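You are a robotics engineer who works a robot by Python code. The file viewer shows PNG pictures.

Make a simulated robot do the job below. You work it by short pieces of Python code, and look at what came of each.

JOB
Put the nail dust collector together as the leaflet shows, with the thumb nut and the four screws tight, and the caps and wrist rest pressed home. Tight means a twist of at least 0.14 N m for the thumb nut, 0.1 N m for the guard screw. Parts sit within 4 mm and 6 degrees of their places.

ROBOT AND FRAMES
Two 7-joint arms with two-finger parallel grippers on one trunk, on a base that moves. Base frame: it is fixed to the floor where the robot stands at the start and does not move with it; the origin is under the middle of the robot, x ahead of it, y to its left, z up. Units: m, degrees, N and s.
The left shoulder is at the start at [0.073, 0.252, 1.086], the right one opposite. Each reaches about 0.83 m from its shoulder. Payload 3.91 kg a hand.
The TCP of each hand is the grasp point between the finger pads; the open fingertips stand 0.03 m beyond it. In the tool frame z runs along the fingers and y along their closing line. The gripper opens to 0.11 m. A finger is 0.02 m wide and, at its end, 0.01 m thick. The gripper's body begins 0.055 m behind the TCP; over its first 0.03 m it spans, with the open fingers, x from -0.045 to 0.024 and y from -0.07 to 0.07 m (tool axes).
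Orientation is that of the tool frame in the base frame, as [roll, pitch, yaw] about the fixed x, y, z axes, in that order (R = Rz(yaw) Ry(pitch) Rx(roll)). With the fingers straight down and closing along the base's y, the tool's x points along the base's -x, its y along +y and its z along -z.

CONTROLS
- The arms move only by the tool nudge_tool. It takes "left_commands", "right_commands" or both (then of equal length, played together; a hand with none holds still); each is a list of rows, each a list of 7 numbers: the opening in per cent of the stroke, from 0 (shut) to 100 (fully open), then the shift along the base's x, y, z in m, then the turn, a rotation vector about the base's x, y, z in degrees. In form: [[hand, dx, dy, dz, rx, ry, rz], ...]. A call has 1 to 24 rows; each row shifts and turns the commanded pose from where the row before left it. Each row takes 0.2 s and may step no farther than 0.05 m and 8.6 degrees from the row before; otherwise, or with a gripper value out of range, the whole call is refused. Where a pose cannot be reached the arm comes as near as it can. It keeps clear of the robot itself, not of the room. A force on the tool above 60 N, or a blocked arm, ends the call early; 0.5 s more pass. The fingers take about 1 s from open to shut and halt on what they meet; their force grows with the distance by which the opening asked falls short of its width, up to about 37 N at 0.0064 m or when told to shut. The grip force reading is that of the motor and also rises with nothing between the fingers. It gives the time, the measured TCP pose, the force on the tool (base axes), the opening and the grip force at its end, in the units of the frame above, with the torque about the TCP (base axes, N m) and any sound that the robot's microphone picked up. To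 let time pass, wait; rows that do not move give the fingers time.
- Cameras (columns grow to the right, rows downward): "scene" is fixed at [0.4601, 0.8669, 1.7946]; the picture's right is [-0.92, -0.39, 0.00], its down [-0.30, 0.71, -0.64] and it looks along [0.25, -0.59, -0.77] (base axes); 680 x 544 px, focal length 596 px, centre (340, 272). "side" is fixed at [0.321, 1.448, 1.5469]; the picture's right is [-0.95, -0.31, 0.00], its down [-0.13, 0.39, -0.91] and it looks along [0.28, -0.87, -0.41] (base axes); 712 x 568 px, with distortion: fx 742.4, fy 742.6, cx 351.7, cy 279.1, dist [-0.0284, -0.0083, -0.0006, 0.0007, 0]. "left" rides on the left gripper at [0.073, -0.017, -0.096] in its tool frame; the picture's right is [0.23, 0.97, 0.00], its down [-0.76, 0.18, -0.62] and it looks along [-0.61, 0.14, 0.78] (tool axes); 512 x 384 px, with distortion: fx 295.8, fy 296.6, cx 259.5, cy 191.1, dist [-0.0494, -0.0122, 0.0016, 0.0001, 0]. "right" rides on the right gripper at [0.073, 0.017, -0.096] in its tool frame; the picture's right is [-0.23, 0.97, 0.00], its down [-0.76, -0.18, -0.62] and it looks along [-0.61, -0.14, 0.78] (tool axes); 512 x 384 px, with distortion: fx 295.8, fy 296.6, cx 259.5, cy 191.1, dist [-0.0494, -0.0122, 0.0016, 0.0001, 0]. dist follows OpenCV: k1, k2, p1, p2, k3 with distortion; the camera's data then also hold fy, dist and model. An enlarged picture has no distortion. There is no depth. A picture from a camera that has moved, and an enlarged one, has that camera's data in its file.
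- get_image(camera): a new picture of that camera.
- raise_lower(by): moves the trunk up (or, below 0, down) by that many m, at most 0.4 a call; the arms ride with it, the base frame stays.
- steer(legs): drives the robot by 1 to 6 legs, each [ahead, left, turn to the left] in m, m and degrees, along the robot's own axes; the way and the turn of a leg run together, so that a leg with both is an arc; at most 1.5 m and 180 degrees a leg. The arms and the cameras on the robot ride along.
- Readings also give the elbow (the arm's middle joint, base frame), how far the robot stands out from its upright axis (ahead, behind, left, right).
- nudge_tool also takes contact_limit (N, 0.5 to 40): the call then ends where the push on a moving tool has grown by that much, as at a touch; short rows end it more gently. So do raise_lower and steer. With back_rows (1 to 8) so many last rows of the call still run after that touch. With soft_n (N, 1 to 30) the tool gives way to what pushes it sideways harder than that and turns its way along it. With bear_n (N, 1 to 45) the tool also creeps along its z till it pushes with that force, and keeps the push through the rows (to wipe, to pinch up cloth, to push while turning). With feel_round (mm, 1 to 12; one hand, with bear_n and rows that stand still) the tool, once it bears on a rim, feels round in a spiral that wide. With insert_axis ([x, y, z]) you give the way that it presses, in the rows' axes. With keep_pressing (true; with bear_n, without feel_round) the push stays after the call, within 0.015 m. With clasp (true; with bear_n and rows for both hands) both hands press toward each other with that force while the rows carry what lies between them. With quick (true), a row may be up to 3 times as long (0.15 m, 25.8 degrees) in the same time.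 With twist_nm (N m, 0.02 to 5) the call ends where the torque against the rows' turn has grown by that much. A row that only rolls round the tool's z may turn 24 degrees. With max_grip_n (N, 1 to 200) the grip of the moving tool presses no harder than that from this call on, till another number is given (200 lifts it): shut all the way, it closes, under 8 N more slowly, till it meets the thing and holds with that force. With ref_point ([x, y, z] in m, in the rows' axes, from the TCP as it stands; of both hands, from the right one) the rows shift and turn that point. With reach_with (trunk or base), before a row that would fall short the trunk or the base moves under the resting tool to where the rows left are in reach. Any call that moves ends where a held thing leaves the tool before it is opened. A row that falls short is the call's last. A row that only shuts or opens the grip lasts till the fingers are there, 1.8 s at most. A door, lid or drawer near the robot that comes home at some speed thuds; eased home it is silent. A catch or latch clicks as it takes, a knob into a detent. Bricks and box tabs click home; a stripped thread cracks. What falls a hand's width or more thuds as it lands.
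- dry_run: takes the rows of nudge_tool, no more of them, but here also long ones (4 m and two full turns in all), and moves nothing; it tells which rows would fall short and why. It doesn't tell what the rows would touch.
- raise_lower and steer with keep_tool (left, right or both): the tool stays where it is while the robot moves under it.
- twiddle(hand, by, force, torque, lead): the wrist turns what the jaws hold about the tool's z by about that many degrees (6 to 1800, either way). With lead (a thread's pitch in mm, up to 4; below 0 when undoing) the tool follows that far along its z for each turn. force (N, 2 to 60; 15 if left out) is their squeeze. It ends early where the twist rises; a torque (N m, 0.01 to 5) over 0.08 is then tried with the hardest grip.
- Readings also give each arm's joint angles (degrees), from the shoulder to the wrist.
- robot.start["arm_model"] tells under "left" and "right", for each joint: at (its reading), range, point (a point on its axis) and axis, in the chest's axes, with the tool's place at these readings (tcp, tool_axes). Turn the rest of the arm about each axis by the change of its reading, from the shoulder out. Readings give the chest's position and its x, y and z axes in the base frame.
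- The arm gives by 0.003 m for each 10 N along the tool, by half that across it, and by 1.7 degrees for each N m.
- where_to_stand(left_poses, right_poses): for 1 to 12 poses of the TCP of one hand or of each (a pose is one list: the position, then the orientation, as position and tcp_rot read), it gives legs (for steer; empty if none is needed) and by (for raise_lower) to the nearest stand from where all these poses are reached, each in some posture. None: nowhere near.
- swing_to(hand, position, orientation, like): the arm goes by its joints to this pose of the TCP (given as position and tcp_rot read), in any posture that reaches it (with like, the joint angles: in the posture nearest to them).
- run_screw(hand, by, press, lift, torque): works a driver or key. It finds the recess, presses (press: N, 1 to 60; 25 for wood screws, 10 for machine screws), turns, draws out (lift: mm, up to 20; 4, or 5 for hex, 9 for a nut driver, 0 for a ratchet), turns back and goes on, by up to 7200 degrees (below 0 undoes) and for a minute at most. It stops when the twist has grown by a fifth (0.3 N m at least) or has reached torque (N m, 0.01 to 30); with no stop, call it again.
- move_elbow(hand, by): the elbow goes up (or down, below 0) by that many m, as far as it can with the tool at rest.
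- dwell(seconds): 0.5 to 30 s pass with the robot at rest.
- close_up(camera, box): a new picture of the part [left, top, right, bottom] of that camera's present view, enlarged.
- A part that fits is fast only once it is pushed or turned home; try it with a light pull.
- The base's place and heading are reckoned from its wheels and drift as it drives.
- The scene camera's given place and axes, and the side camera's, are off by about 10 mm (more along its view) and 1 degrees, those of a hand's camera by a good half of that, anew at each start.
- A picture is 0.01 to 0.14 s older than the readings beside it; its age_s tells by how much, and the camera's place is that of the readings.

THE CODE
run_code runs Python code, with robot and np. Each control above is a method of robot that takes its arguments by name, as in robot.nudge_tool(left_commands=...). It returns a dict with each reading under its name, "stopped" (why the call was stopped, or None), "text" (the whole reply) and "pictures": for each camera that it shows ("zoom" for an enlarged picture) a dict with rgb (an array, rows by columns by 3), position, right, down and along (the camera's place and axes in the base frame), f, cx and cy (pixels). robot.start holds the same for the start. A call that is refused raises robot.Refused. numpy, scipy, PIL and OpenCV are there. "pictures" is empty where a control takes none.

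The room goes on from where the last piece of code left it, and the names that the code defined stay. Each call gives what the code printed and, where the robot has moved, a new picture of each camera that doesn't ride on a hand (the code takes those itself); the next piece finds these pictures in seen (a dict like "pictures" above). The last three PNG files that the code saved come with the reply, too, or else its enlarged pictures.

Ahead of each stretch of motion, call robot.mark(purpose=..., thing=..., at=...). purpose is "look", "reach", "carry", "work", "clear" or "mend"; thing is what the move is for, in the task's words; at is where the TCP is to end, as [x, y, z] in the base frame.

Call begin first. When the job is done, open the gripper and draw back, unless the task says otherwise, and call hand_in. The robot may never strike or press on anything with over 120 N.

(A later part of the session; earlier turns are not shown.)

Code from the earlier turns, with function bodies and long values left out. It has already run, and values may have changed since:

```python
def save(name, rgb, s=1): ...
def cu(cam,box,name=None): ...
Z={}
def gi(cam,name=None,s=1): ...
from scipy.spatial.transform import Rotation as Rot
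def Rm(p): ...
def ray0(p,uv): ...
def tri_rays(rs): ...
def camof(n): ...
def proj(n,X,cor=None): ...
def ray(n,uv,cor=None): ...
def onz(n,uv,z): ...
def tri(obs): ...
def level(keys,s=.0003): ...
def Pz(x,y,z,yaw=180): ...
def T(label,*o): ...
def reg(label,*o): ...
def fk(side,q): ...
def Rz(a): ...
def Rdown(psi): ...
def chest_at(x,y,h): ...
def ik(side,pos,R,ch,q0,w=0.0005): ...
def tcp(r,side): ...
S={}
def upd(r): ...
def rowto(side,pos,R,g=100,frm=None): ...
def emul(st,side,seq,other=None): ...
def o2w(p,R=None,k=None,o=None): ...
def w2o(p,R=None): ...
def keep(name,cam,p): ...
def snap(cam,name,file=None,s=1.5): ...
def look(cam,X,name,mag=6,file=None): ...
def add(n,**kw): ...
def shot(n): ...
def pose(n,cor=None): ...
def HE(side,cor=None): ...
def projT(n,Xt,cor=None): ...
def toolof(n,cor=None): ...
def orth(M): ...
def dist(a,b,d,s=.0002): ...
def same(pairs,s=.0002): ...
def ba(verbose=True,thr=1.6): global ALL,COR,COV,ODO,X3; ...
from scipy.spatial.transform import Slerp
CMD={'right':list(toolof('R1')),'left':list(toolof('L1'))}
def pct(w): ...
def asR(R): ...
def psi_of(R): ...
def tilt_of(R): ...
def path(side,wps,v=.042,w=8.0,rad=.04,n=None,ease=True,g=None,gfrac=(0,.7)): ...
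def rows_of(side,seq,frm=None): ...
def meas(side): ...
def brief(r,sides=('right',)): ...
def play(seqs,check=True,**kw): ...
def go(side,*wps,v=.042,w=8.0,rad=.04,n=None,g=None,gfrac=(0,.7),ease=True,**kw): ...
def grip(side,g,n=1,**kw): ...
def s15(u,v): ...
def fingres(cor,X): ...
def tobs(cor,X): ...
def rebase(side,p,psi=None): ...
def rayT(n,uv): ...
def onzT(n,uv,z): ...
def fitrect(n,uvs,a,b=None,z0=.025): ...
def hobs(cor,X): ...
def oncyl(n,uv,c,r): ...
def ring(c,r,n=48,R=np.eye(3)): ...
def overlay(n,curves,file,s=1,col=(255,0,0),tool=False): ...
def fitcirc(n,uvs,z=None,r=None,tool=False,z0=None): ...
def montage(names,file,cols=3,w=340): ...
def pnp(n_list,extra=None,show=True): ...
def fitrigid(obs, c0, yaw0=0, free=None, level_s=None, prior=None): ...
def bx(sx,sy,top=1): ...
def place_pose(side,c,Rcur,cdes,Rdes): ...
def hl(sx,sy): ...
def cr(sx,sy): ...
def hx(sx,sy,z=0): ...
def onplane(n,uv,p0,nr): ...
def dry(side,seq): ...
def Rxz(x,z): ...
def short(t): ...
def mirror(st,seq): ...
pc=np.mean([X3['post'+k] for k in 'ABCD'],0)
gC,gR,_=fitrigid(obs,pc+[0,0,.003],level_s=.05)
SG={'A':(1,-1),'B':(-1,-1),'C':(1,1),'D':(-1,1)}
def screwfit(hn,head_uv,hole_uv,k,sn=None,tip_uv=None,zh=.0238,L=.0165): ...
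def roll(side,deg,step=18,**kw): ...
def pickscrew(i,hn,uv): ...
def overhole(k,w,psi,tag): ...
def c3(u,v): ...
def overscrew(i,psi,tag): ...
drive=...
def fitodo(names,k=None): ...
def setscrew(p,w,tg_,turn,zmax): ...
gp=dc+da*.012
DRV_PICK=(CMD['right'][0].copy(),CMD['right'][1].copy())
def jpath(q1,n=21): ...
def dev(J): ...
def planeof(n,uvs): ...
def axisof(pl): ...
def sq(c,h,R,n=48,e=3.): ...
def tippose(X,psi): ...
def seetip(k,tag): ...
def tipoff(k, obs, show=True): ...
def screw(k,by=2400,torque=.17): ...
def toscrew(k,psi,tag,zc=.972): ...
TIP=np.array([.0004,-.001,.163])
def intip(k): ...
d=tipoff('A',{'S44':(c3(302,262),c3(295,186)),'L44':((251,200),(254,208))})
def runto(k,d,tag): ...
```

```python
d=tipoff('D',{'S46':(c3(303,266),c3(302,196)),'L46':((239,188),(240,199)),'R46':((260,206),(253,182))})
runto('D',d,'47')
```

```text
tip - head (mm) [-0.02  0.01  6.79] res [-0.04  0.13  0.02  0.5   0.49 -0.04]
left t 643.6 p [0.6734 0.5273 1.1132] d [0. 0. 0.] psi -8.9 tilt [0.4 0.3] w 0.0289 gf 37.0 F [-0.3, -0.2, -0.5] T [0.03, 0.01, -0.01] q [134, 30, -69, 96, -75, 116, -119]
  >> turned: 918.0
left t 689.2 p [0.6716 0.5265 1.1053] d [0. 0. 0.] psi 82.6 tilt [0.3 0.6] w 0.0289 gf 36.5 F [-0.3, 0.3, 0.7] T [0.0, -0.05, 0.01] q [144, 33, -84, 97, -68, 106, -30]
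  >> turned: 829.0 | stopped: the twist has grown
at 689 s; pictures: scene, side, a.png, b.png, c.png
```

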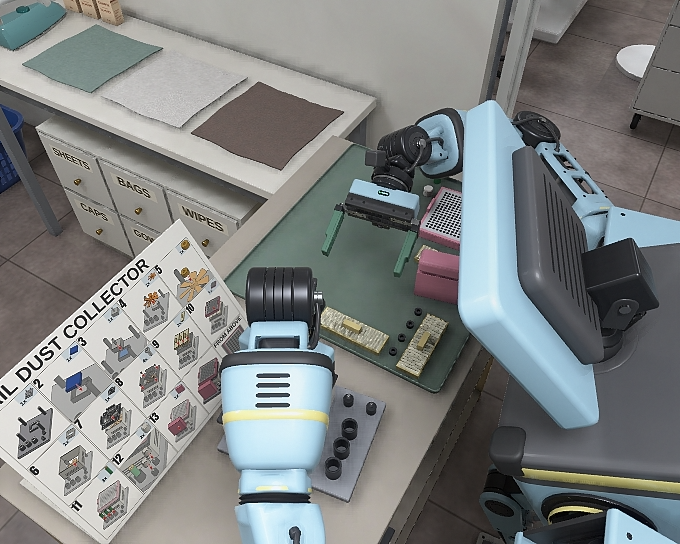

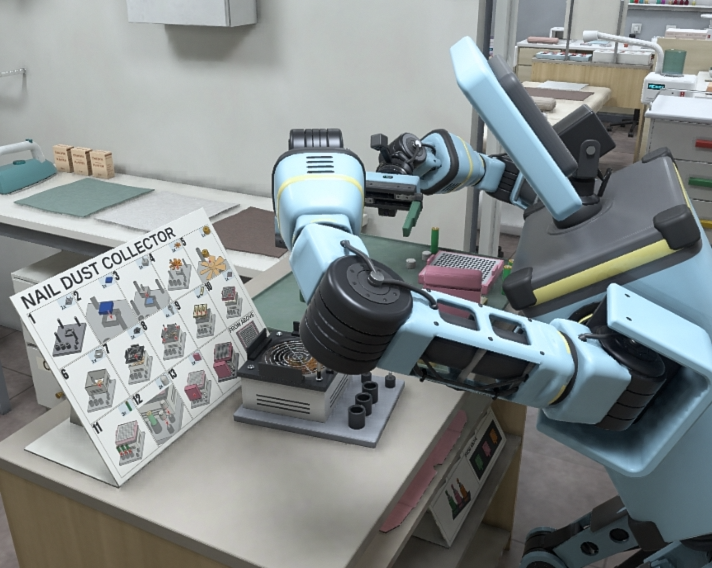

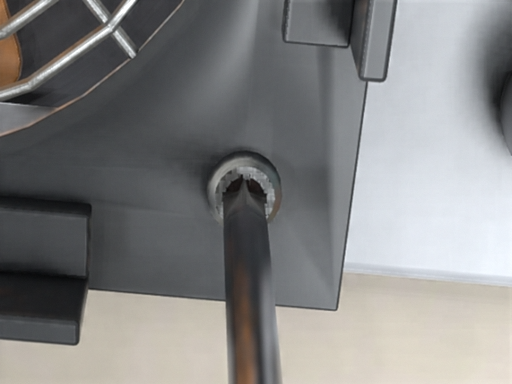

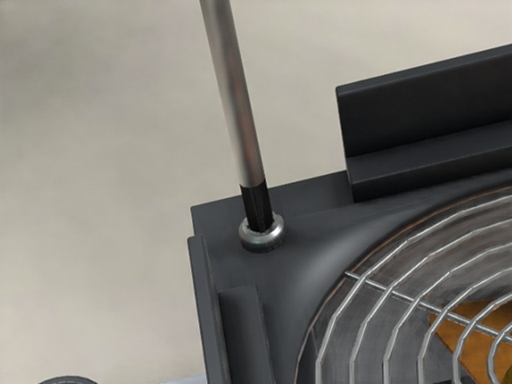

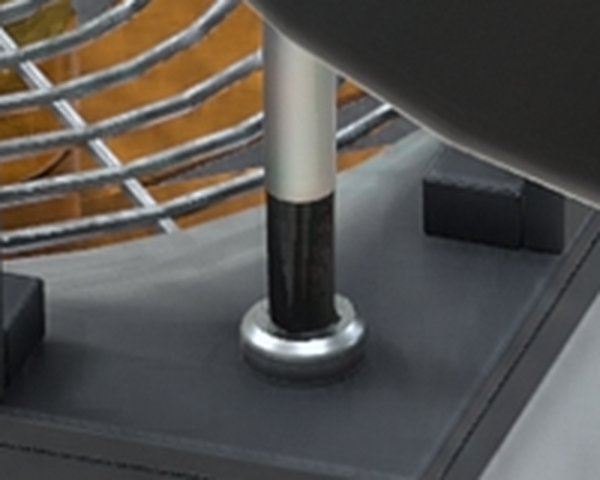

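```python
intip('D'); p,R=CMD['left']
pH,RH=toolof('L38_b'); pRH,RRH=toolof('R36_a')
ql=path('left',[(p+[0,0,.012],R),([p[0],p[1]-.005,1.155],Rdown(psi_of(R)-8)),(pH+[0,.02,.018],Slerp([0,1],Rot.from_matrix([R,RH]))(.9).as_matrix()),(pH,RH)],v=.025,rad=.015)
print([ (pp+RR@TIP).round(3).tolist() for pp,RR,g in ql])
qr=path('right',[(pRH,CMD['right'][1])],v=.018,g=pct(.046),gfrac=(0,1))
qr=[(CMD['right'][0],CMD['right'][1],100.)]*(len(ql)-2)+qr
robot.mark(purpose='carry',thing='screwdriver',at=w2o(pH).tolist())
play({'left':ql,'right':qr})
snap('right','R48','b.png');keep('L48_a','left',cu('left',[150,30,390,230],'a.png'));keep('R48_a','right',cu('right',[220,70,450,280]))
```

```text
rebase [-1.8 -2.2  9.2]
[[0.672, 0.525, 0.954], [0.671, 0.521, 0.977], [0.672, 0.509, 0.99], [0.674, 0.491, 0.991], [0.675, 0.471, 0.991], [0.675, 0.451, 0.991], [0.675, 0.431, 0.991], [0.674, 0.411, 0.991], [0.672, 0.391, 0.992], [0.67, 0.371, 0.992], [0.666, 0.352, 0.993], [0.662, 0.333, 0.991], [0.66, 0.318, 0.982], [0.658, 0.31, 0.978]]
left t 693.1 p [0.6631 0.374  1.1296] d [2.3 4.1 0.4] psi -0.4 tilt [ -1.  -20.5] w 0.0289 gf 37.1 F [-0.3, 0.3, -1.4] T [0.02, -0.04, 0.04] q [136, 18, -70, 90, -69, 94, -102]
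right t 693.1 p [0.6607 0.3327 1.0929] d [0.5 1.4 0.5] psi -90.0 tilt [-0.1 53.9] w 0.0456 gf 0.1 F [0.4, -0.3, 0.3] T [-0.02, 0.03, -0.01] q [121, 49, -76, 114, -48, 40, -38]
  >> left joints allow a turn about the tool's z of: [70.0, -290.0] | right joints allow a turn about the tool's z of: [270.0, -150.0]
at 693 s; pictures: scene, side, b.png, a.png
```

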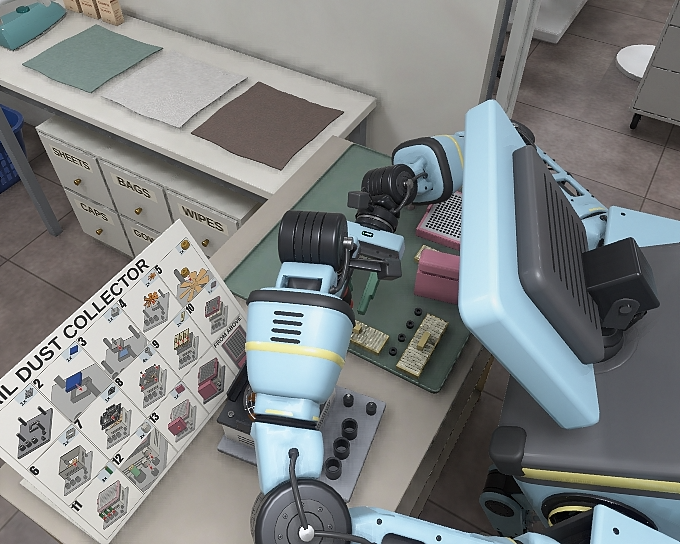

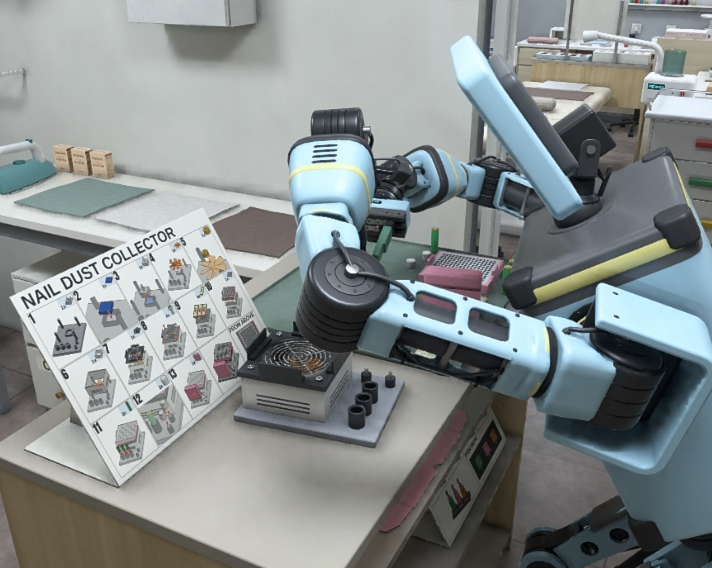

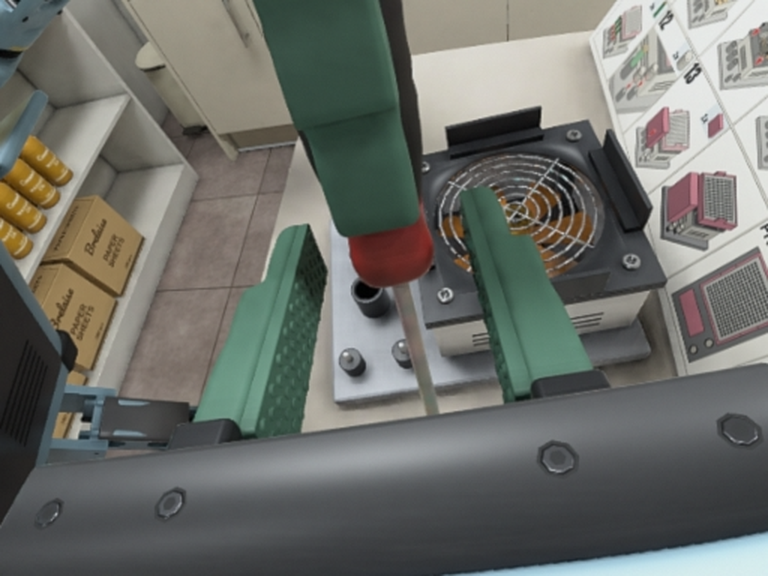

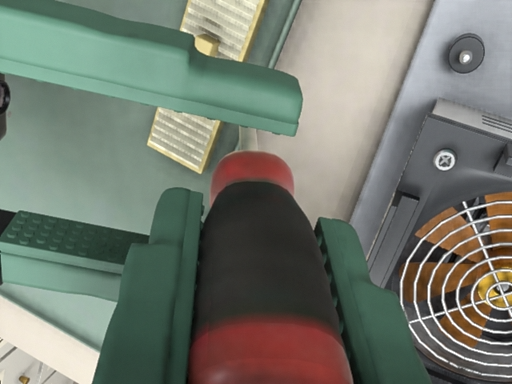

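```python
robot.mark(purpose='reach',thing='screwdriver',at=w2o(pRH).tolist())
r=grip('right',0); 
assert abs(r['right_width']-.0264)<.002
robot.mark(purpose='clear',thing='screwdriver',at=w2o([.50,.78,1.06]).tolist())
grip('left',pct(.046))
p,R=CMD['left']; up=p-R[:,2]*.095
go('left',(up,),v=.035)
ql=path('left',[(up+[-.01,.08,.0],R),([.50,.78,1.06],30)],v=.035,g=pct(.06))
pp,Rp=DRV_PICK; pr_,Rr_=CMD['right']; sl=Slerp([0,1],Rot.from_matrix([Rp,Rr_]))
qr=path('right',[(pr_+[0,-.05,-.005],Rr_),([.72,.14,1.075],sl(.6).as_matrix()),(pp+[0,0,.11],sl(.05).as_matrix()),(pp+[0,0,.012],Rp)],v=.035,w=7.5,rad=.04)
robot.mark(purpose='carry',thing='screwdriver',at=w2o(pp).tolist())
play({'left':ql,'right':qr})
r=go('right',(pp-[0,0,.003],),v=.003,contact_limit=3)
look('side',gp+[0,0,.01],'S49',file='a.png');look('scene',pc,'C49',mag=4,file='b.png');look('side',pc,'S49g',mag=4.5,file='c.png')
```

```text
right t 693.9 p [0.6604 0.3323 1.0928] d [0.3 1.  0.4] psi -90.0 tilt [ 0.  53.8] w 0.0264 gf 37.3 F [1.0, -0.1, -0.2] T [0.01, -0.01, -0.01] q [121, 49, -76, 114, -48, 40, -38]
  >> left_mean force: [-0.79, 0.08, -0.37] | right_mean force: [0.61, -0.09, 0.01] | right joints allow a turn about the tool's z of: [270.0, -150.0]
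left t 694.5 p [0.6631 0.374  1.1297] d [2.3 4.1 0.5] psi -0.5 tilt [ -0.9 -20.6] w 0.0457 gf 0.1 F [-0.2, 0.1, 0.3] T [-0.03, 0.01, -0.02] q [136, 18, -70, 90, -69, 94, -102]
  >> left_mean force: [-0.48, -0.04, -0.34] | right_mean force: [0.37, 0.04, 0.06] | left joints allow a turn about the tool's z of: [70.0, -290.0]
left t 695.7 p [0.6656 0.4068 1.2182] d [3.4 2.5 0.4] psi -0.7 tilt [ -1.1 -20.5] w 0.0457 gf 0.0 F [-0.9, -0.1, -0.1] T [0.0, 0.03, 0.01] q [144, 18, -66, 79, -63, 103, -107]
  >> left joints allow a turn about the tool's z of: [70.0, -290.0]
left t 700.3 p [0.5035 0.7832 1.0598] d [ 3.5  3.2 -0.2] psi 30.1 tilt [-0.1  0.2] w 0.0598 gf 0.0 F [-0.7, 0.4, -0.1] T [0.01, 0.0, 0.0] q [147, 88, -81, 128, -66, 116, -104]
right t 700.3 p [ 0.8089 -0.0243  0.9098] d [ 2.6 -0.9 -1. ] psi 171.3 tilt [ 4.  -0.8] w 0.0264 gf 37.4 F [0.5, -0.2, -0.5] T [0.03, 0.0, -0.01] q [132, 51, -105, 76, -84, 82, 33]
  >> left joints allow a turn about the tool's z of: [60.0, -270.0] | right joints allow a turn about the tool's z of: [140.0, -200.0]
right t 702.2 p [ 0.8074 -0.0232  0.9019] d [0. 0. 0.] psi 171.4 tilt [ 4.1 -0.6] w 0.0264 gf 36.8 F [0.3, 0.5, 0.5] T [-0.04, -0.03, 0.01] q [131, 52, -105, 76, -84, 81, 33]
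  >> right joints allow a turn about the tool's z of: [140.0, -200.0] | stopped in row 7 (right hand): the force on the tool changed by as much as was asked; the commanded pose now lies on the row's line, as far along as the tool got
at 702 s; pictures: scene, side, a.png, b.png, c.png
```

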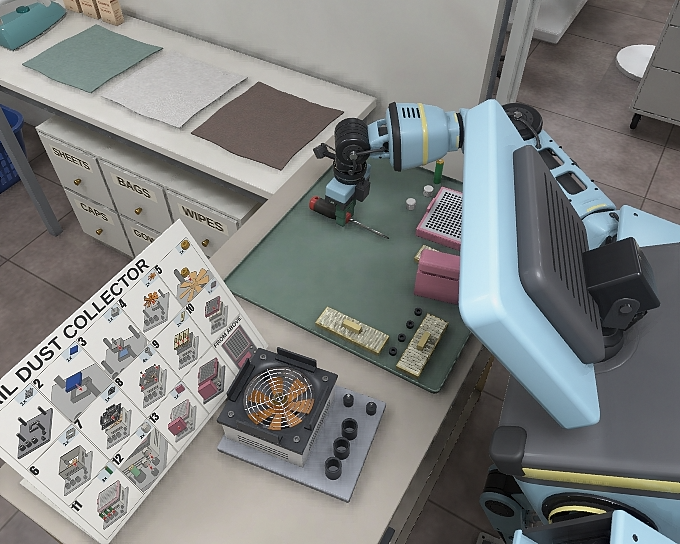

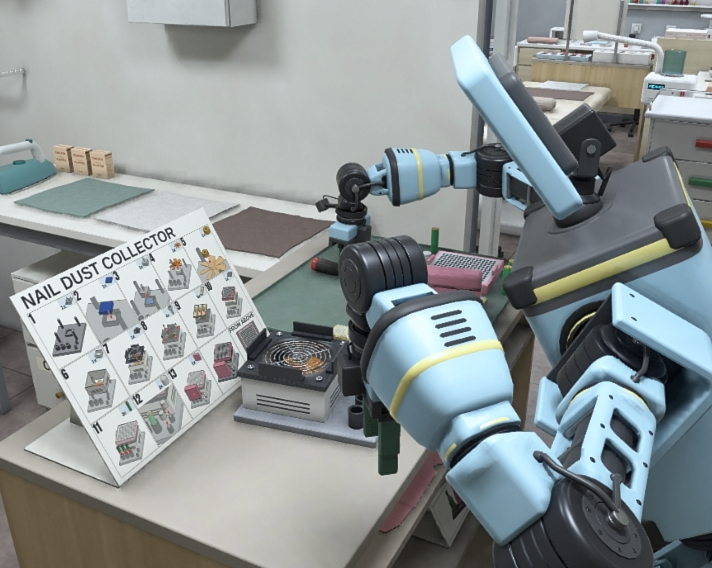

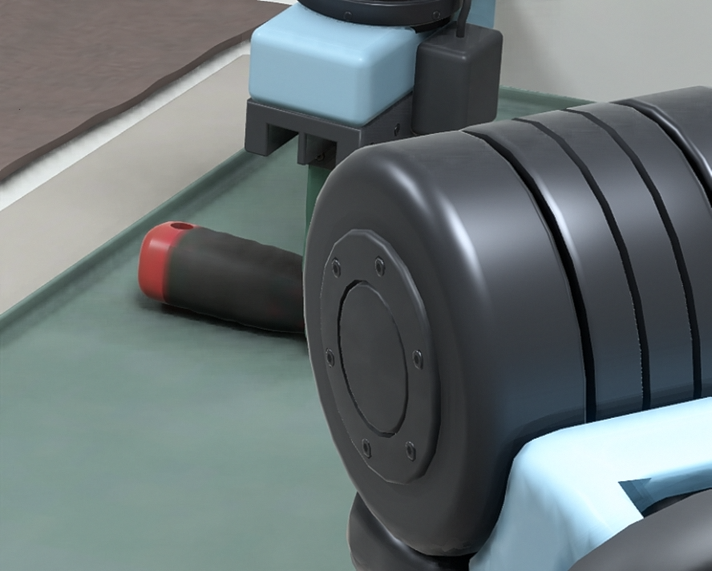

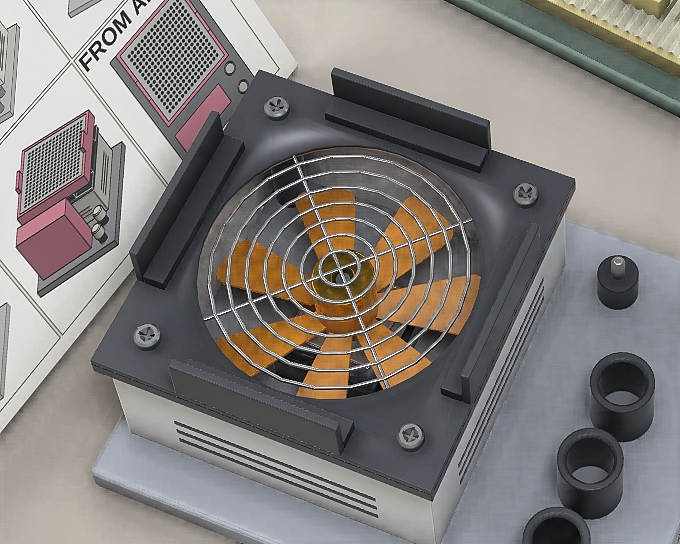

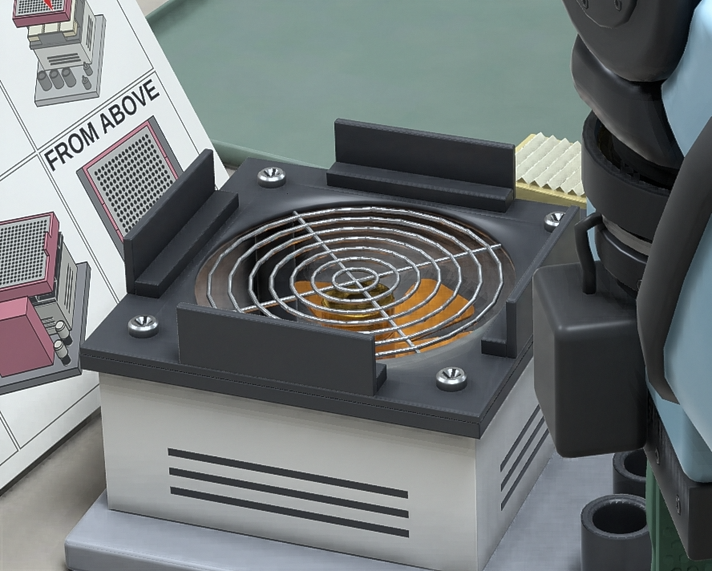

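```python
p,R=CMD['right']
robot.mark(purpose='clear',thing='screwdriver',at=w2o([.76,.03,1.03]).tolist())
grip('right',pct(.042))
go('right',(p-R[:,2]*.06,),([.75,.05,1.04],-120),rad=.03,g=pct(.025),gfrac=(.4,1))
Q1=[([.72,.275,1.0],-10),([.72,.275,.91],-10),([.729,.514,1.03],0),([.729,.514,.985],0),([.547,.236,1.03],-97),([.547,.236,.91],-97),([.729,.468,1.03],0),([.55,.02,1.03],-5),([.55,.02,.91],-5),([.55,.02,1.05],-5),([.729,.422,1.0],0)]
Q2=[([.64,-.118,1.0],-95),([.64,-.118,.92],-95),([.729,.392,1.04],0),([.455,-.046,1.05],-100),([.455,-.046,.94],-100),([.611,.525,1.08],-90),([.611,.525,.95],-90),([.449,-.082,1.05],-100),([.449,-.082,.94],-100)]
Q3=[([.653,-.232,.94],-90),([.611,.453,1.08],-90),([.611,.453,.95],-90),([.685,-.125,.9],-90),([.592,.40,1.04],0),([.592,.40,.93],0),([.546,.097,1.08],5),([.546,.097,.97],5),([.546,.097,1.12],-20),([.611,.489,1.12],-90),([.611,.489,.98],-90)]
for st in [(.145,.43,14),(.15,.44,12),(.175,.45,7),(.13,.42,14)]:
    print(st,[short(emul(st,'right',q)) for q in(Q1,Q2,Q3)])
```

```text
right t 702.8 p [ 0.8074 -0.0233  0.9018] d [ 0.  -0.1 -0.1] psi 171.4 tilt [ 4.1 -0.6] w 0.0422 gf 0.1 F [-0.6, -0.2, 0.4] T [0.06, 0.02, 0.0] q [131, 52, -105, 76, -84, 81, 33]
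  >> left_mean force: [-0.18, -0.03, -0.13] | right_mean force: [-0.04, 0.1, 0.18] | right joints allow a turn about the tool's z of: [140.0, -200.0]
right t 705.7 p [0.7507 0.0505 1.0392] d [ 0.7  0.5 -0.8] psi -120.2 tilt [0.2 0.1] w 0.0253 gf 0.1 F [-0.1, 0.0, -0.1] T [0.01, 0.01, 0.03] q [142, 50, -96, 87, -77, 100, -22]
  >> right joints allow a turn about the tool's z of: [200.0, -150.0]
(0.145, 0.43, 14) ['ok', 'ok', 'row 7, 9, 10, 11 (row 7: joint 1, 6 at its end (1 is at the shoulder); short by 0.024 m and 0.0']
(0.15, 0.44, 12) ['ok', 'ok', 'row 7, 9, 10, 11 (row 7: joint 1, 6 at its end (1 is at the shoulder); short by 0.018 m and 0.0']
(0.175, 0.45, 7) ['ok', 'ok', 'row 9 (row 9: joint 1, 6 at its end (1 is at the shoulder); short by 0.036 m and 6.0']
(0.13, 0.42, 14) ['ok', 'ok', 'row 7, 9 (row 7: joint 1, 6 at its end (1 is at the shoulder); short by 0.01 m and 0.0']
at 706 s; pictures: scene, side
```

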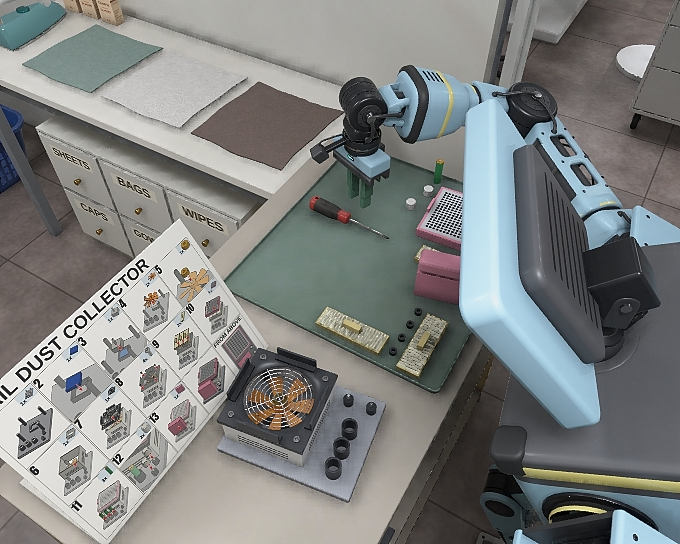

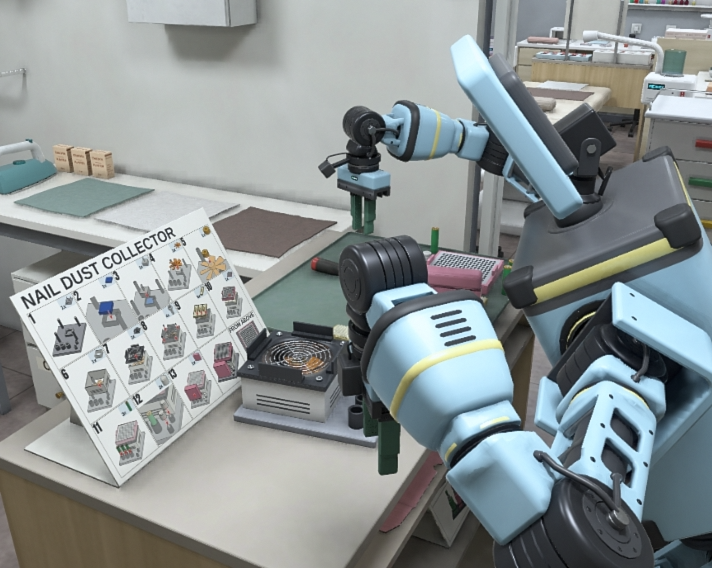

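```python
for uv in[(197,172),(140,300),(95,440),(240,158),(295,143)]: print(onz('R36',s15(*uv),0))
print(S['left_elbow'],S['stands out'])
save('a.png',Z['R38']['rgb'][:330,:200],3)
```

```text
[-0.3202  1.7691  0.    ]
[-0.4548  1.148   0.    ]
[-0.5081  0.6462  0.    ]
[-0.1163  1.79    0.    ]
[0.1373 1.7996 0.    ]
[0.2874, 0.9499, 1.1053] [0.629, 0.307, 0.651, 0.56]
at 706 s; pictures: a.png
```

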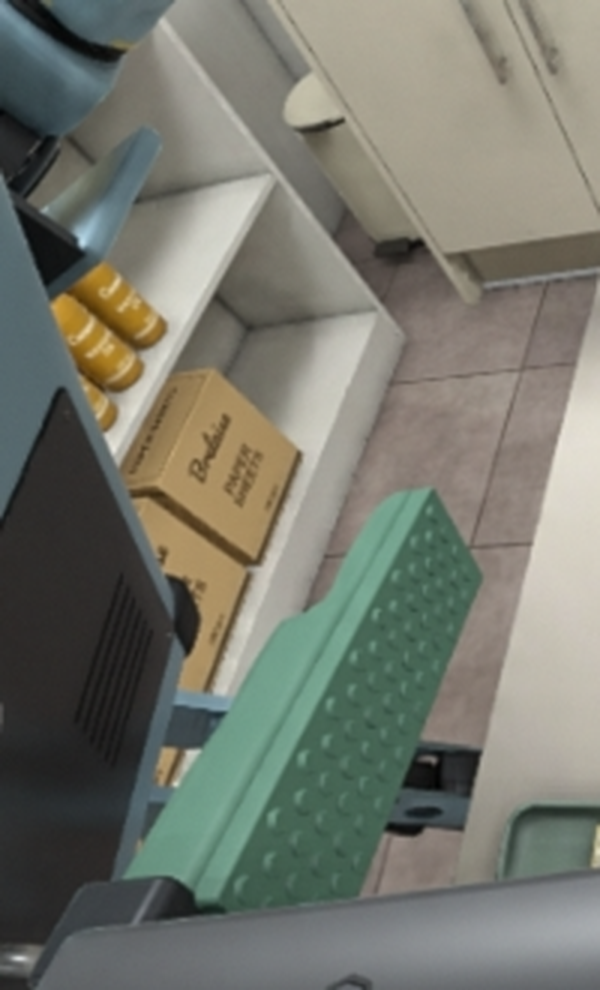

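```python
robot.mark(purpose='reach',thing='filter',at=w2o([.77,.23,1.04]).tolist())
drive([-.033,.066,12.8])
snap('right','R50','a.png');snap('left','L50');p,R=CMD['right'];look('side',p+R@[0,0,.03],'S50',file='b.png');look('scene',[.72,.275,.88],'C50',file='c.png');look('side',[.72,.275,.88],'S50f')
```

```text
[0.1445, 0.4204, 13.3] [0.2012, 0.4375, 1.0942]
right t 707.3 p [0.7656 0.2386 1.0398] d [0. 0. 0.] psi -107.7 tilt [0.1 0.3] w 0.0253 gf 0.0 F [0.4, 0.7, 0.5] T [-0.02, 0.01, -0.01] q [142, 50, -96, 87, -77, 100, -22]
left t 707.3 p [0.3672 0.8985 1.0607] d [0. 0. 0.] psi 42.4 tilt [-0.1  0. ] w 0.0598 gf 0.1 F [0.1, -0.2, -0.3] T [0.02, 0.01, 0.0] q [147, 88, -82, 129, -66, 116, -104]
at 707 s; pictures: scene, side, a.png, b.png, c.png
```

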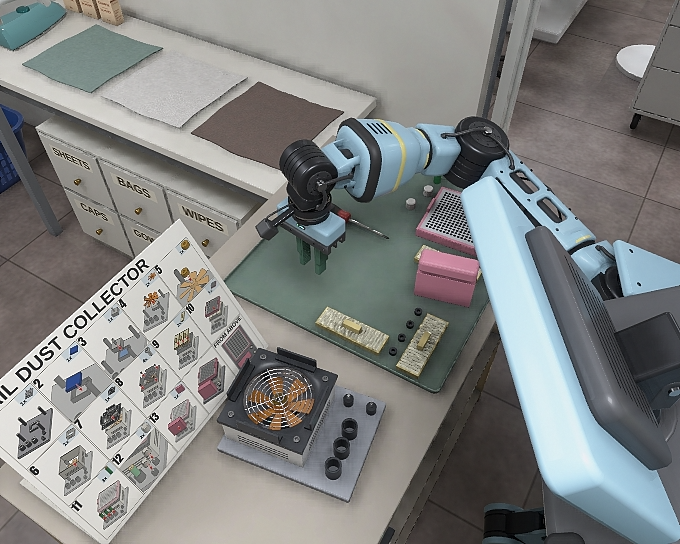

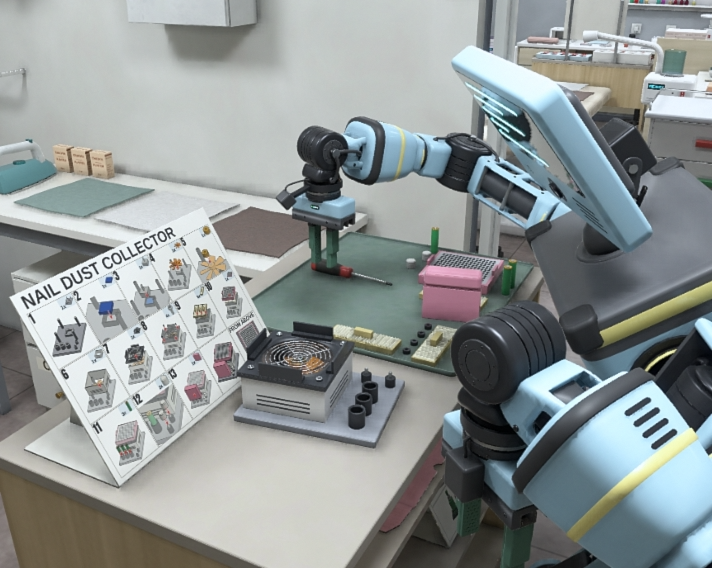

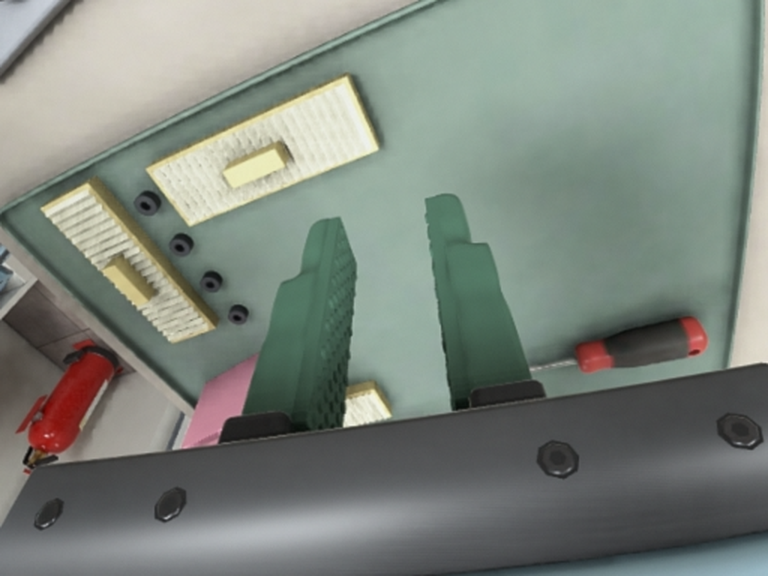

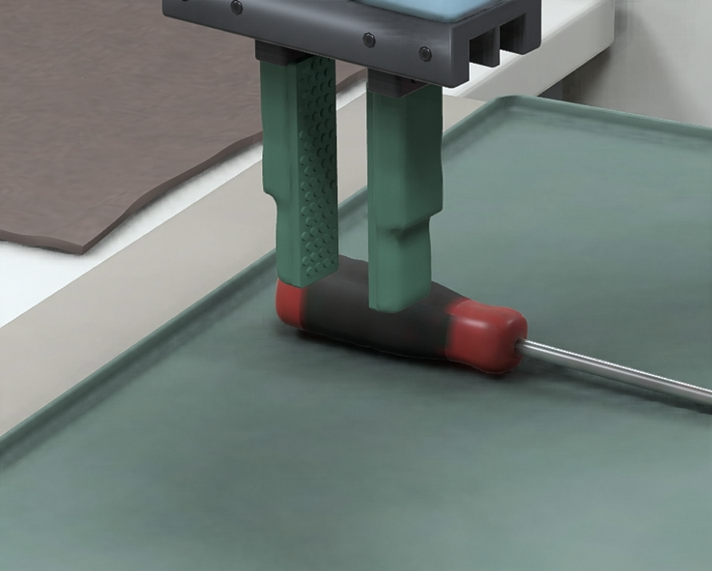

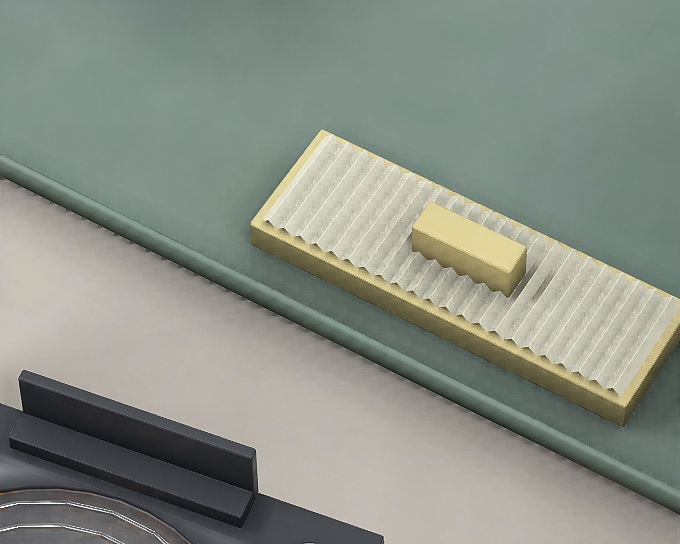

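```python
keep('R50_a','right',cu('right',[90,40,260,165],'a.png'));keep('R50_b','right',cu('right',[15,110,185,238],'b.png'));look('side',[.685,.27,.88],'S50f',file='c.png');look('scene',[.685,.27,.88],'C50f');look('scene',[.56,.23,.88],'C50g');look('side',[.56,.23,.88],'S50g')
```

```text
at 707 s; pictures: a.png, b.png, c.png
```

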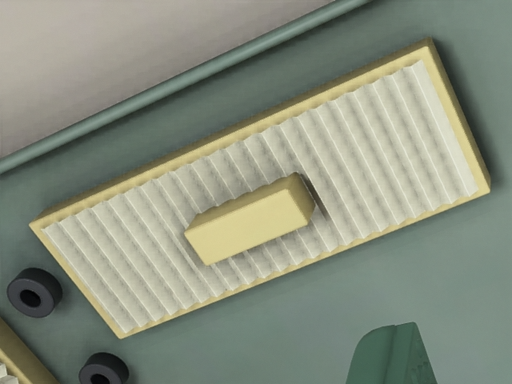

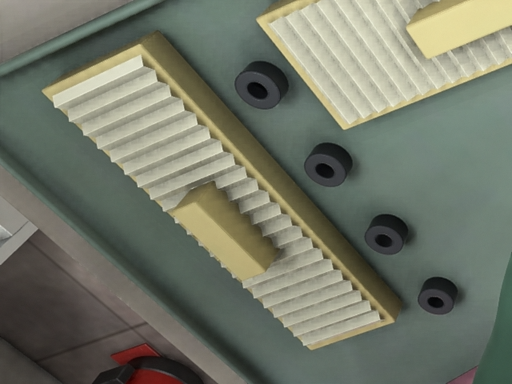

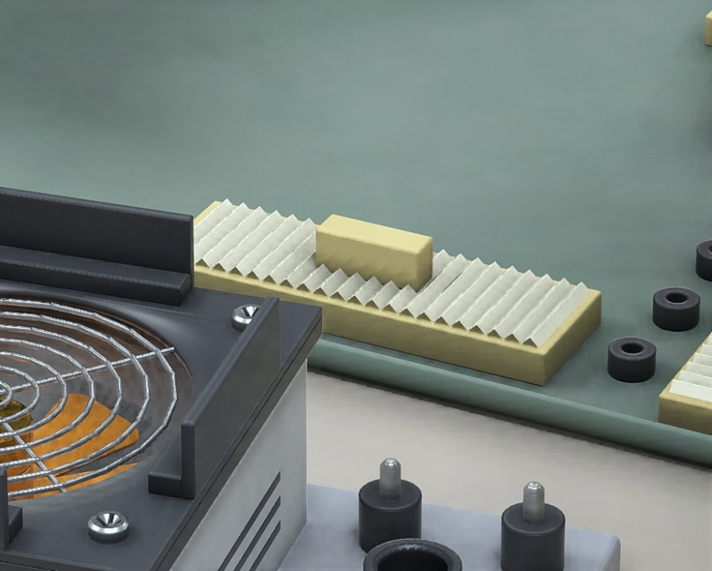

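```python
def fm(sx,sy,z=0): return lambda s:[sx*s[0]/2,sy*s[1]/2,z]
obs=[('C50',fm(1,-1),(322,129)),('S50f',fm(1,-1),(215,202)),('C50',fm(1,1),(250,224)),('g2',fm(1,1),(116,448)),('C50',fm(-1,1),(624,409)),('S50f',fm(-1,1),(545,356)),('g2',fm(-1,1),(481,538)),('S50f',fm(-1,-1),(601,291)),('sc_2',fm(-1,-1),(385,295)),
('S50f',lambda s:[-s[0]/2,s[1]/2,-s[2]],(544,387)),('C50',lambda s:[-s[0]/2,s[1]/2,-s[2]],(623,427))]
for sx,sy,u1,u2 in[(1,-1,(430,202),(332,214)),(1,1,(411,227),(316,229)),(-1,1,(509,273),(416,253)),(-1,-1,(527,247),(433,237))]:
    m=(lambda sx,sy:lambda s:[sx*s[3]/2,sy*s[4]/2,s[5]])(sx,sy); obs+=[('C50',m,u1),('S50f',m,u2)]
c2,R2,FS=fitrigid(obs,np.array([.69,.265,.876]),-10,[.136,.044,.011,.038,.012,.014],level_s=.05)
for k,(sx,sy) in dict(a=(1,-1),b=(1,1),c=(-1,1),d=(-1,-1)).items(): X3['f2'+k]=c2+R2@[sx*FS[0]/2,sy*FS[1]/2,0]
add('R50_a',f2a=(490,191),f2b=(430,45),f2c=(29,224),f2d=(121,338))
fitodo(['R50_a']); p,R=toolof('R50_a'); print(p,CMD['right'][0]); rebase('right',p,psi_of(R))
TOBS0=[(np.array([.0095,.01335,.0295]),(303,287)),(np.array([-.0095,.01335,.0295]),(338,271)),(np.array([.0095,-.01335,.0295]),(369,307))]
print([(proj('S50',p+R@x)-uv).round(1) for x,uv in TOBS0])
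y2=np.degrees(np.arctan2(R2[1,0],R2[0,0]))
robot.mark(purpose='reach',thing='filter',at=w2o([c2[0],c2[1],.911]).tolist())
go('right',([c2[0],c2[1],.99],y2-8),([c2[0],c2[1],.935],y2),rad=.02)
snap('right','R51','a.png')
```

```text
c [0.6834 0.2543 0.8756] rot [-0.01 -0.01  1.17] yaw -8.83 sizes [0.1378 0.0449 0.0112 0.0354 0.0117 0.0152] 
res [-0.2  0.4  0.  -0.8 -0.5  0.6 -0.3  1.2  0.7 -1.1 -0.8 -0.9 -1.1 -0.7  0.9  0.8  0.3  1.2 -0.6 -0.3  0.2  0.4  0.2 -1.   0.3 -0.   0.7 -0.4 -0.1  0.4 -0.4
  0.1  1.   0.1 -0.2 -0.  -0.1  0.4 -0.2 -0.2]
odo [8.2455 7.0214] 0.19400900925076742 -> [6.2857 7.6973] 0.4837674528907153 res [ 1.6  0.5 -0.8 -0.4 -0.2 -0.4 -0.2  0.7 -0.2  0.4 -0.   0.  -0.   0.8]
[0.7651 0.241  1.0387] [0.7646 0.2424 1.0398]
[array([-1.7,  3.4]), array([0.4, 0.3]), array([0.2, 2.9])]
right t 710.6 p [0.6823 0.2536 0.9357] d [-1.1 -0.8  0.7] psi -8.6 tilt [-0.2  0.1] w 0.0253 gf 0.0 F [0.6, 0.2, 0.3] T [0.0, 0.02, 0.0] q [130, 60, -94, 112, -84, 92, -105]
  >> right joints allow a turn about the tool's z of: [280.0, -60.0]
at 711 s; pictures: scene, side, a.png
```

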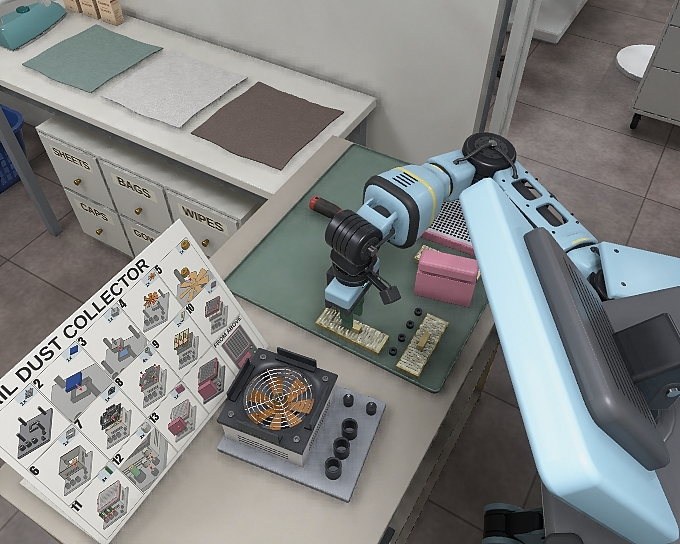

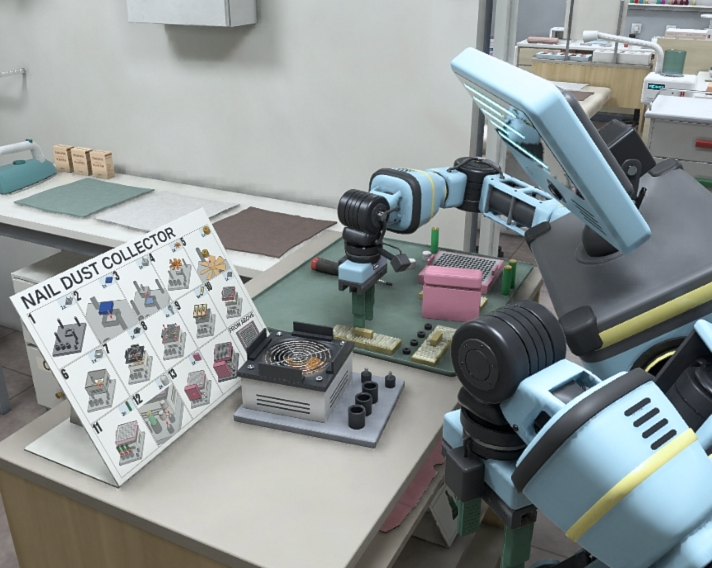

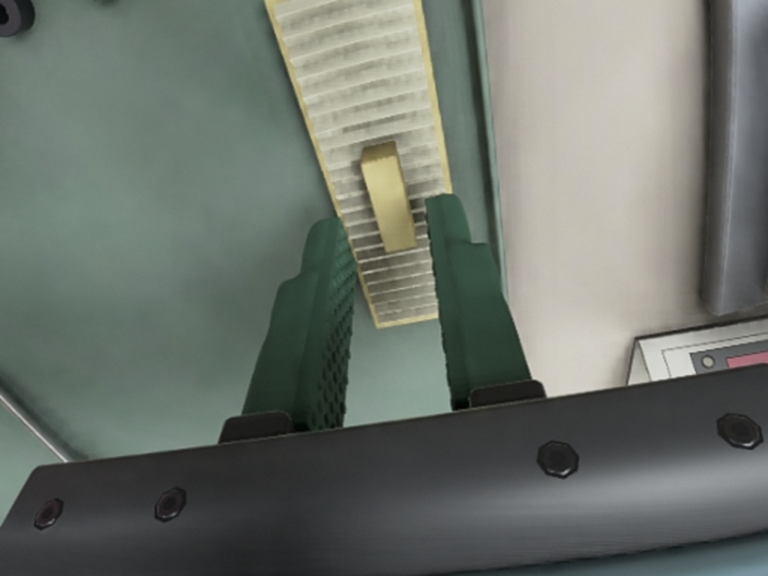

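```python
def tabfit(n,uvs,ztop=.8908):
    p,R=toolof(n); W=np.array([onz(n,uv,ztop) for uv in uvs]); c=W.mean(0); print('tab in tool',(R.T@(c-p)*1e3).round(1)); return p,R,c
p,R,c=tabfit('R51',[s15(*uv) for uv in[(362,163),(397,156),(417,247),(386,253)]]); print(c-c2,p-CMD['right'][0])
e=onz('R51',s15(377,328),.8756)-onz('R51',s15(264,0),.8756); print('yaw',np.degrees(np.arctan2(e[1],e[0])),psi_of(R))
rebase('right',p); assert np.linalg.norm((c-c2)[:2])<.003
go('right',([c[0],c[1],.922],),([c[0],c[1],.9105],),v=.014,g=pct(.022))
grip('right',0,max_grip_n=25)
gC2=np.array([.7294,.4683,0]); 
def overslot(c,dy,tag,mid=None):
    t=gC2+Rz(.18)@[0,dy,0]
    robot.mark(purpose='carry',thing='filter',at=w2o([t[0],t[1],.996]).tolist())
    go('right',([c[0],c[1],1.04],),*(mid or []),([t[0],t[1],1.04],.18),([t[0],t[1],1.016],),rad=.025,v=.036)
    snap('right','R'+tag,'a.png');look('side',t+[0,0,.97],'S'+tag,mag=5,file='b.png');look('scene',t+[0,0,.97],'C'+tag,mag=4.5,file='c.png')
overslot(c,.0465,'52')
```

```text
tab in tool [ 1.   1.  43.9]
[-0.0006  0.0002  0.0152] [ 0.0003 -0.0009 -0.0003]
yaw -8.768156400877615 -8.700431741782845
right t 711.6 p [0.6828 0.2543 0.9115] d [ 0.  -0.3  1. ] psi -8.7 tilt [-0.2  0.1] w 0.0226 gf 0.1 F [-0.2, -0.8, -0.3] T [-0.04, 0.0, -0.04] q [128, 60, -96, 113, -87, 89, -105]
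  >> right joints allow a turn about the tool's z of: [270.0, -60.0]
right t 712.6 p [0.6829 0.2542 0.9114] d [ 0.1 -0.4  0.9] psi -8.7 tilt [-0.2  0.1] w 0.0111 gf 24.3 F [-0.5, 0.2, 0.0] T [0.0, 0.0, -0.02] q [128, 60, -96, 113, -87, 89, -105]
  >> left_mean force: [0.09, -0.03, 0.09] | right_mean force: [-0.01, 0.15, 0.03] | right joints allow a turn about the tool's z of: [270.0, -60.0]
right t 715.7 p [0.7283 0.5151 1.0163] d [-1.   0.3  0.3] psi -0.0 tilt [-0.2  0.1] w 0.0111 gf 24.6 F [-0.3, 0.2, -0.6] T [0.0, -0.02, -0.01] q [135, 13, -90, 70, -78, 97, -108]
  >> right joints allow a turn about the tool's z of: [300.0, -60.0]
at 716 s; pictures: scene, side, a.png, b.png, c.png
```

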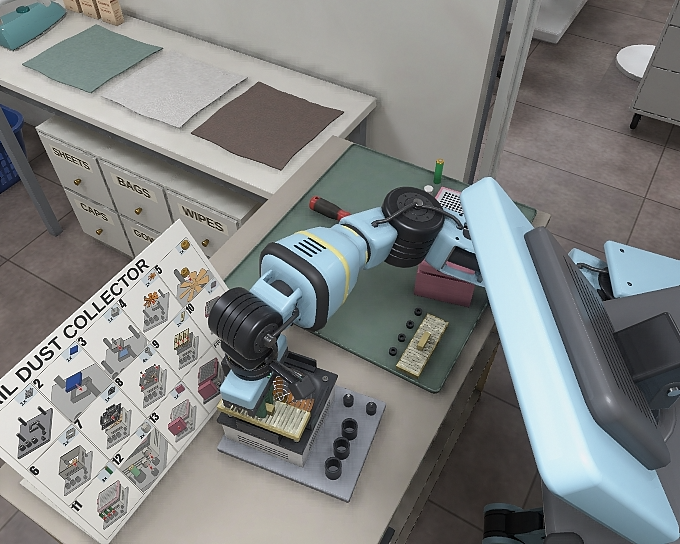

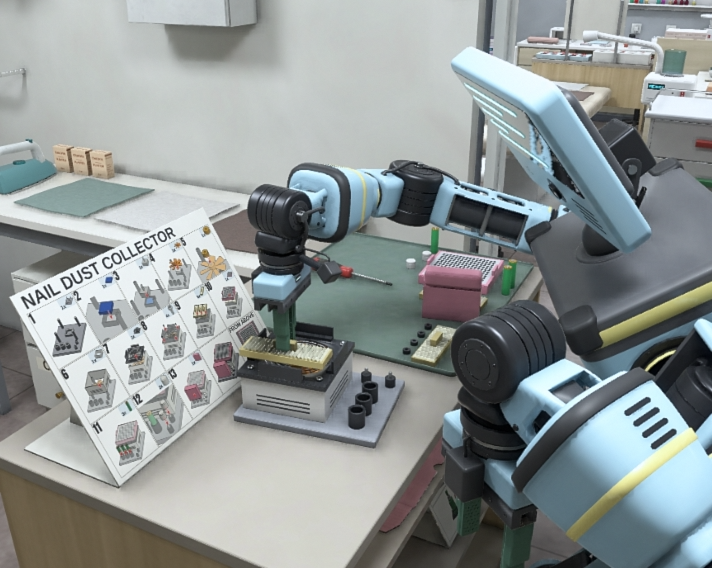

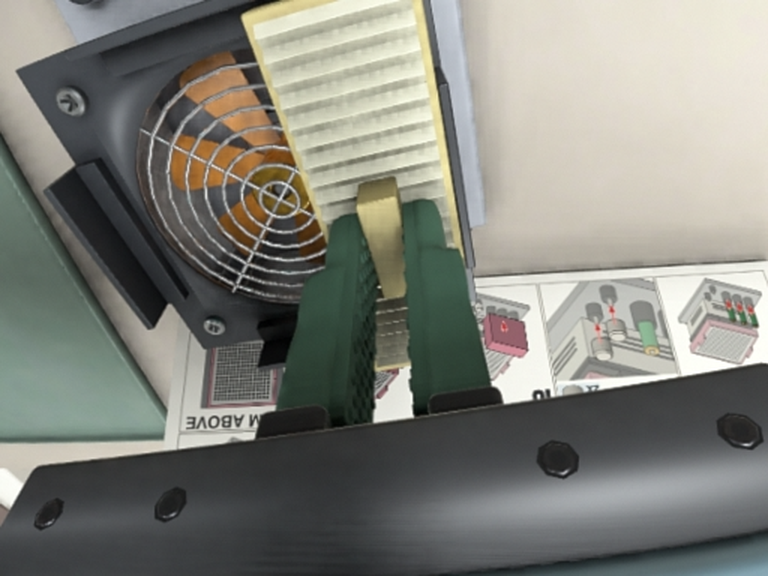

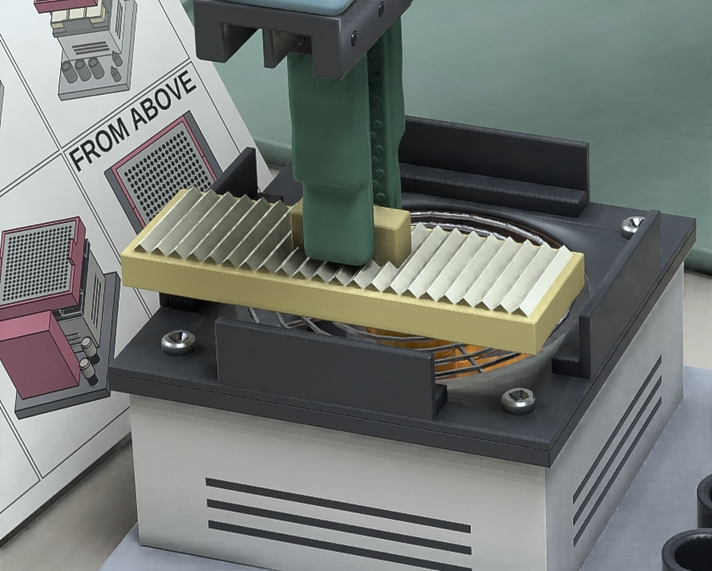

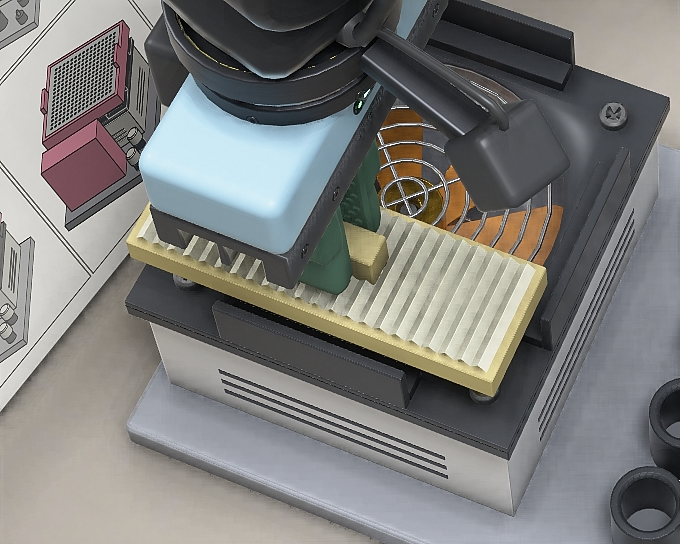

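```python
def fp(sx,sy,bot=0): return [sx*.0689,sy*.02245,-.0112*bot]
def guardfit(sn,cn,su,cu_):
    obs=[(sn,cr(*SG[k]),uv) for k,uv in su.items()]+[(cn,cr(*SG[k]),uv) for k,uv in cu_.items()]
    return fitrigid(obs,gC,level_s=.02)
g2c,g2R,_=guardfit('S52','C52',dict(C=(108,365),D=(549,445),B=(696,218)),dict(C=(125,300),D=(509,451),B=(670,97)))
obs=[('S52',fp(1,1),(120,254)),('S52',fp(1,1,1),(123,286)),('S52',fp(-1,1),(535,322)),('S52',fp(-1,1,1),(535,353)),('S52',fp(-1,-1),(584,254)),('S52',fp(1,-1),(180,190)),
('C52',fp(1,1),(125,240)),('C52',fp(1,1,1),(129,256)),('C52',fp(-1,1),(494,380)),('C52',fp(-1,1,1),(494,398)),('C52',fp(-1,-1),(546,268))]
c,Rf,_=fitrigid(obs,np.array([.729,.515,.982]),level_s=.5)
print(g2R.T@(c-g2c))
add('R52',KB=s15(16,69),KA=s15(205,349)); p,R=pnp(['R52']); print('hand cam corner',g2R.T@(onz('R52',s15(241,17),c[2])-g2c))
```

```text
c [0.7298 0.4679 0.9426] rot [-0.   -0.   -0.04] yaw -0.04 sizes [] 
res [-0.5  1.3  0.4 -1.1  1.7  0.2 -0.4  1.  -1.8 -1.2  0.6 -0.2 -0.  -0.2]
c [0.7303 0.5148 0.9813] rot [ 0.78 -0.04  0.07] yaw 0.07 sizes [] 
res [ 0.1 -0.4 -0.8 -0.9 -0.1  0.1  0.4  1.4 -0.  -0.2  1.2 -0.3  0.6  1.5  1.6  1.3 -2.6  0.8 -0.9 -2.1 -0.1 -1.4  1.6 -0.1]
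[0.0005 0.0469 0.0387]
res [-1.1  0.4 -0.1  0.2 -1.4  0.  -0.1 -0.2 -1.7  1.5] 
tool [0.729  0.5154 1.0169] psi -0.16 [-0.08  0.01] vs cmd [-0.3  0.6  0.9]
hand cam corner [-0.0684  0.025   0.0387]
at 716 s; pictures: none, as the robot has not moved
```

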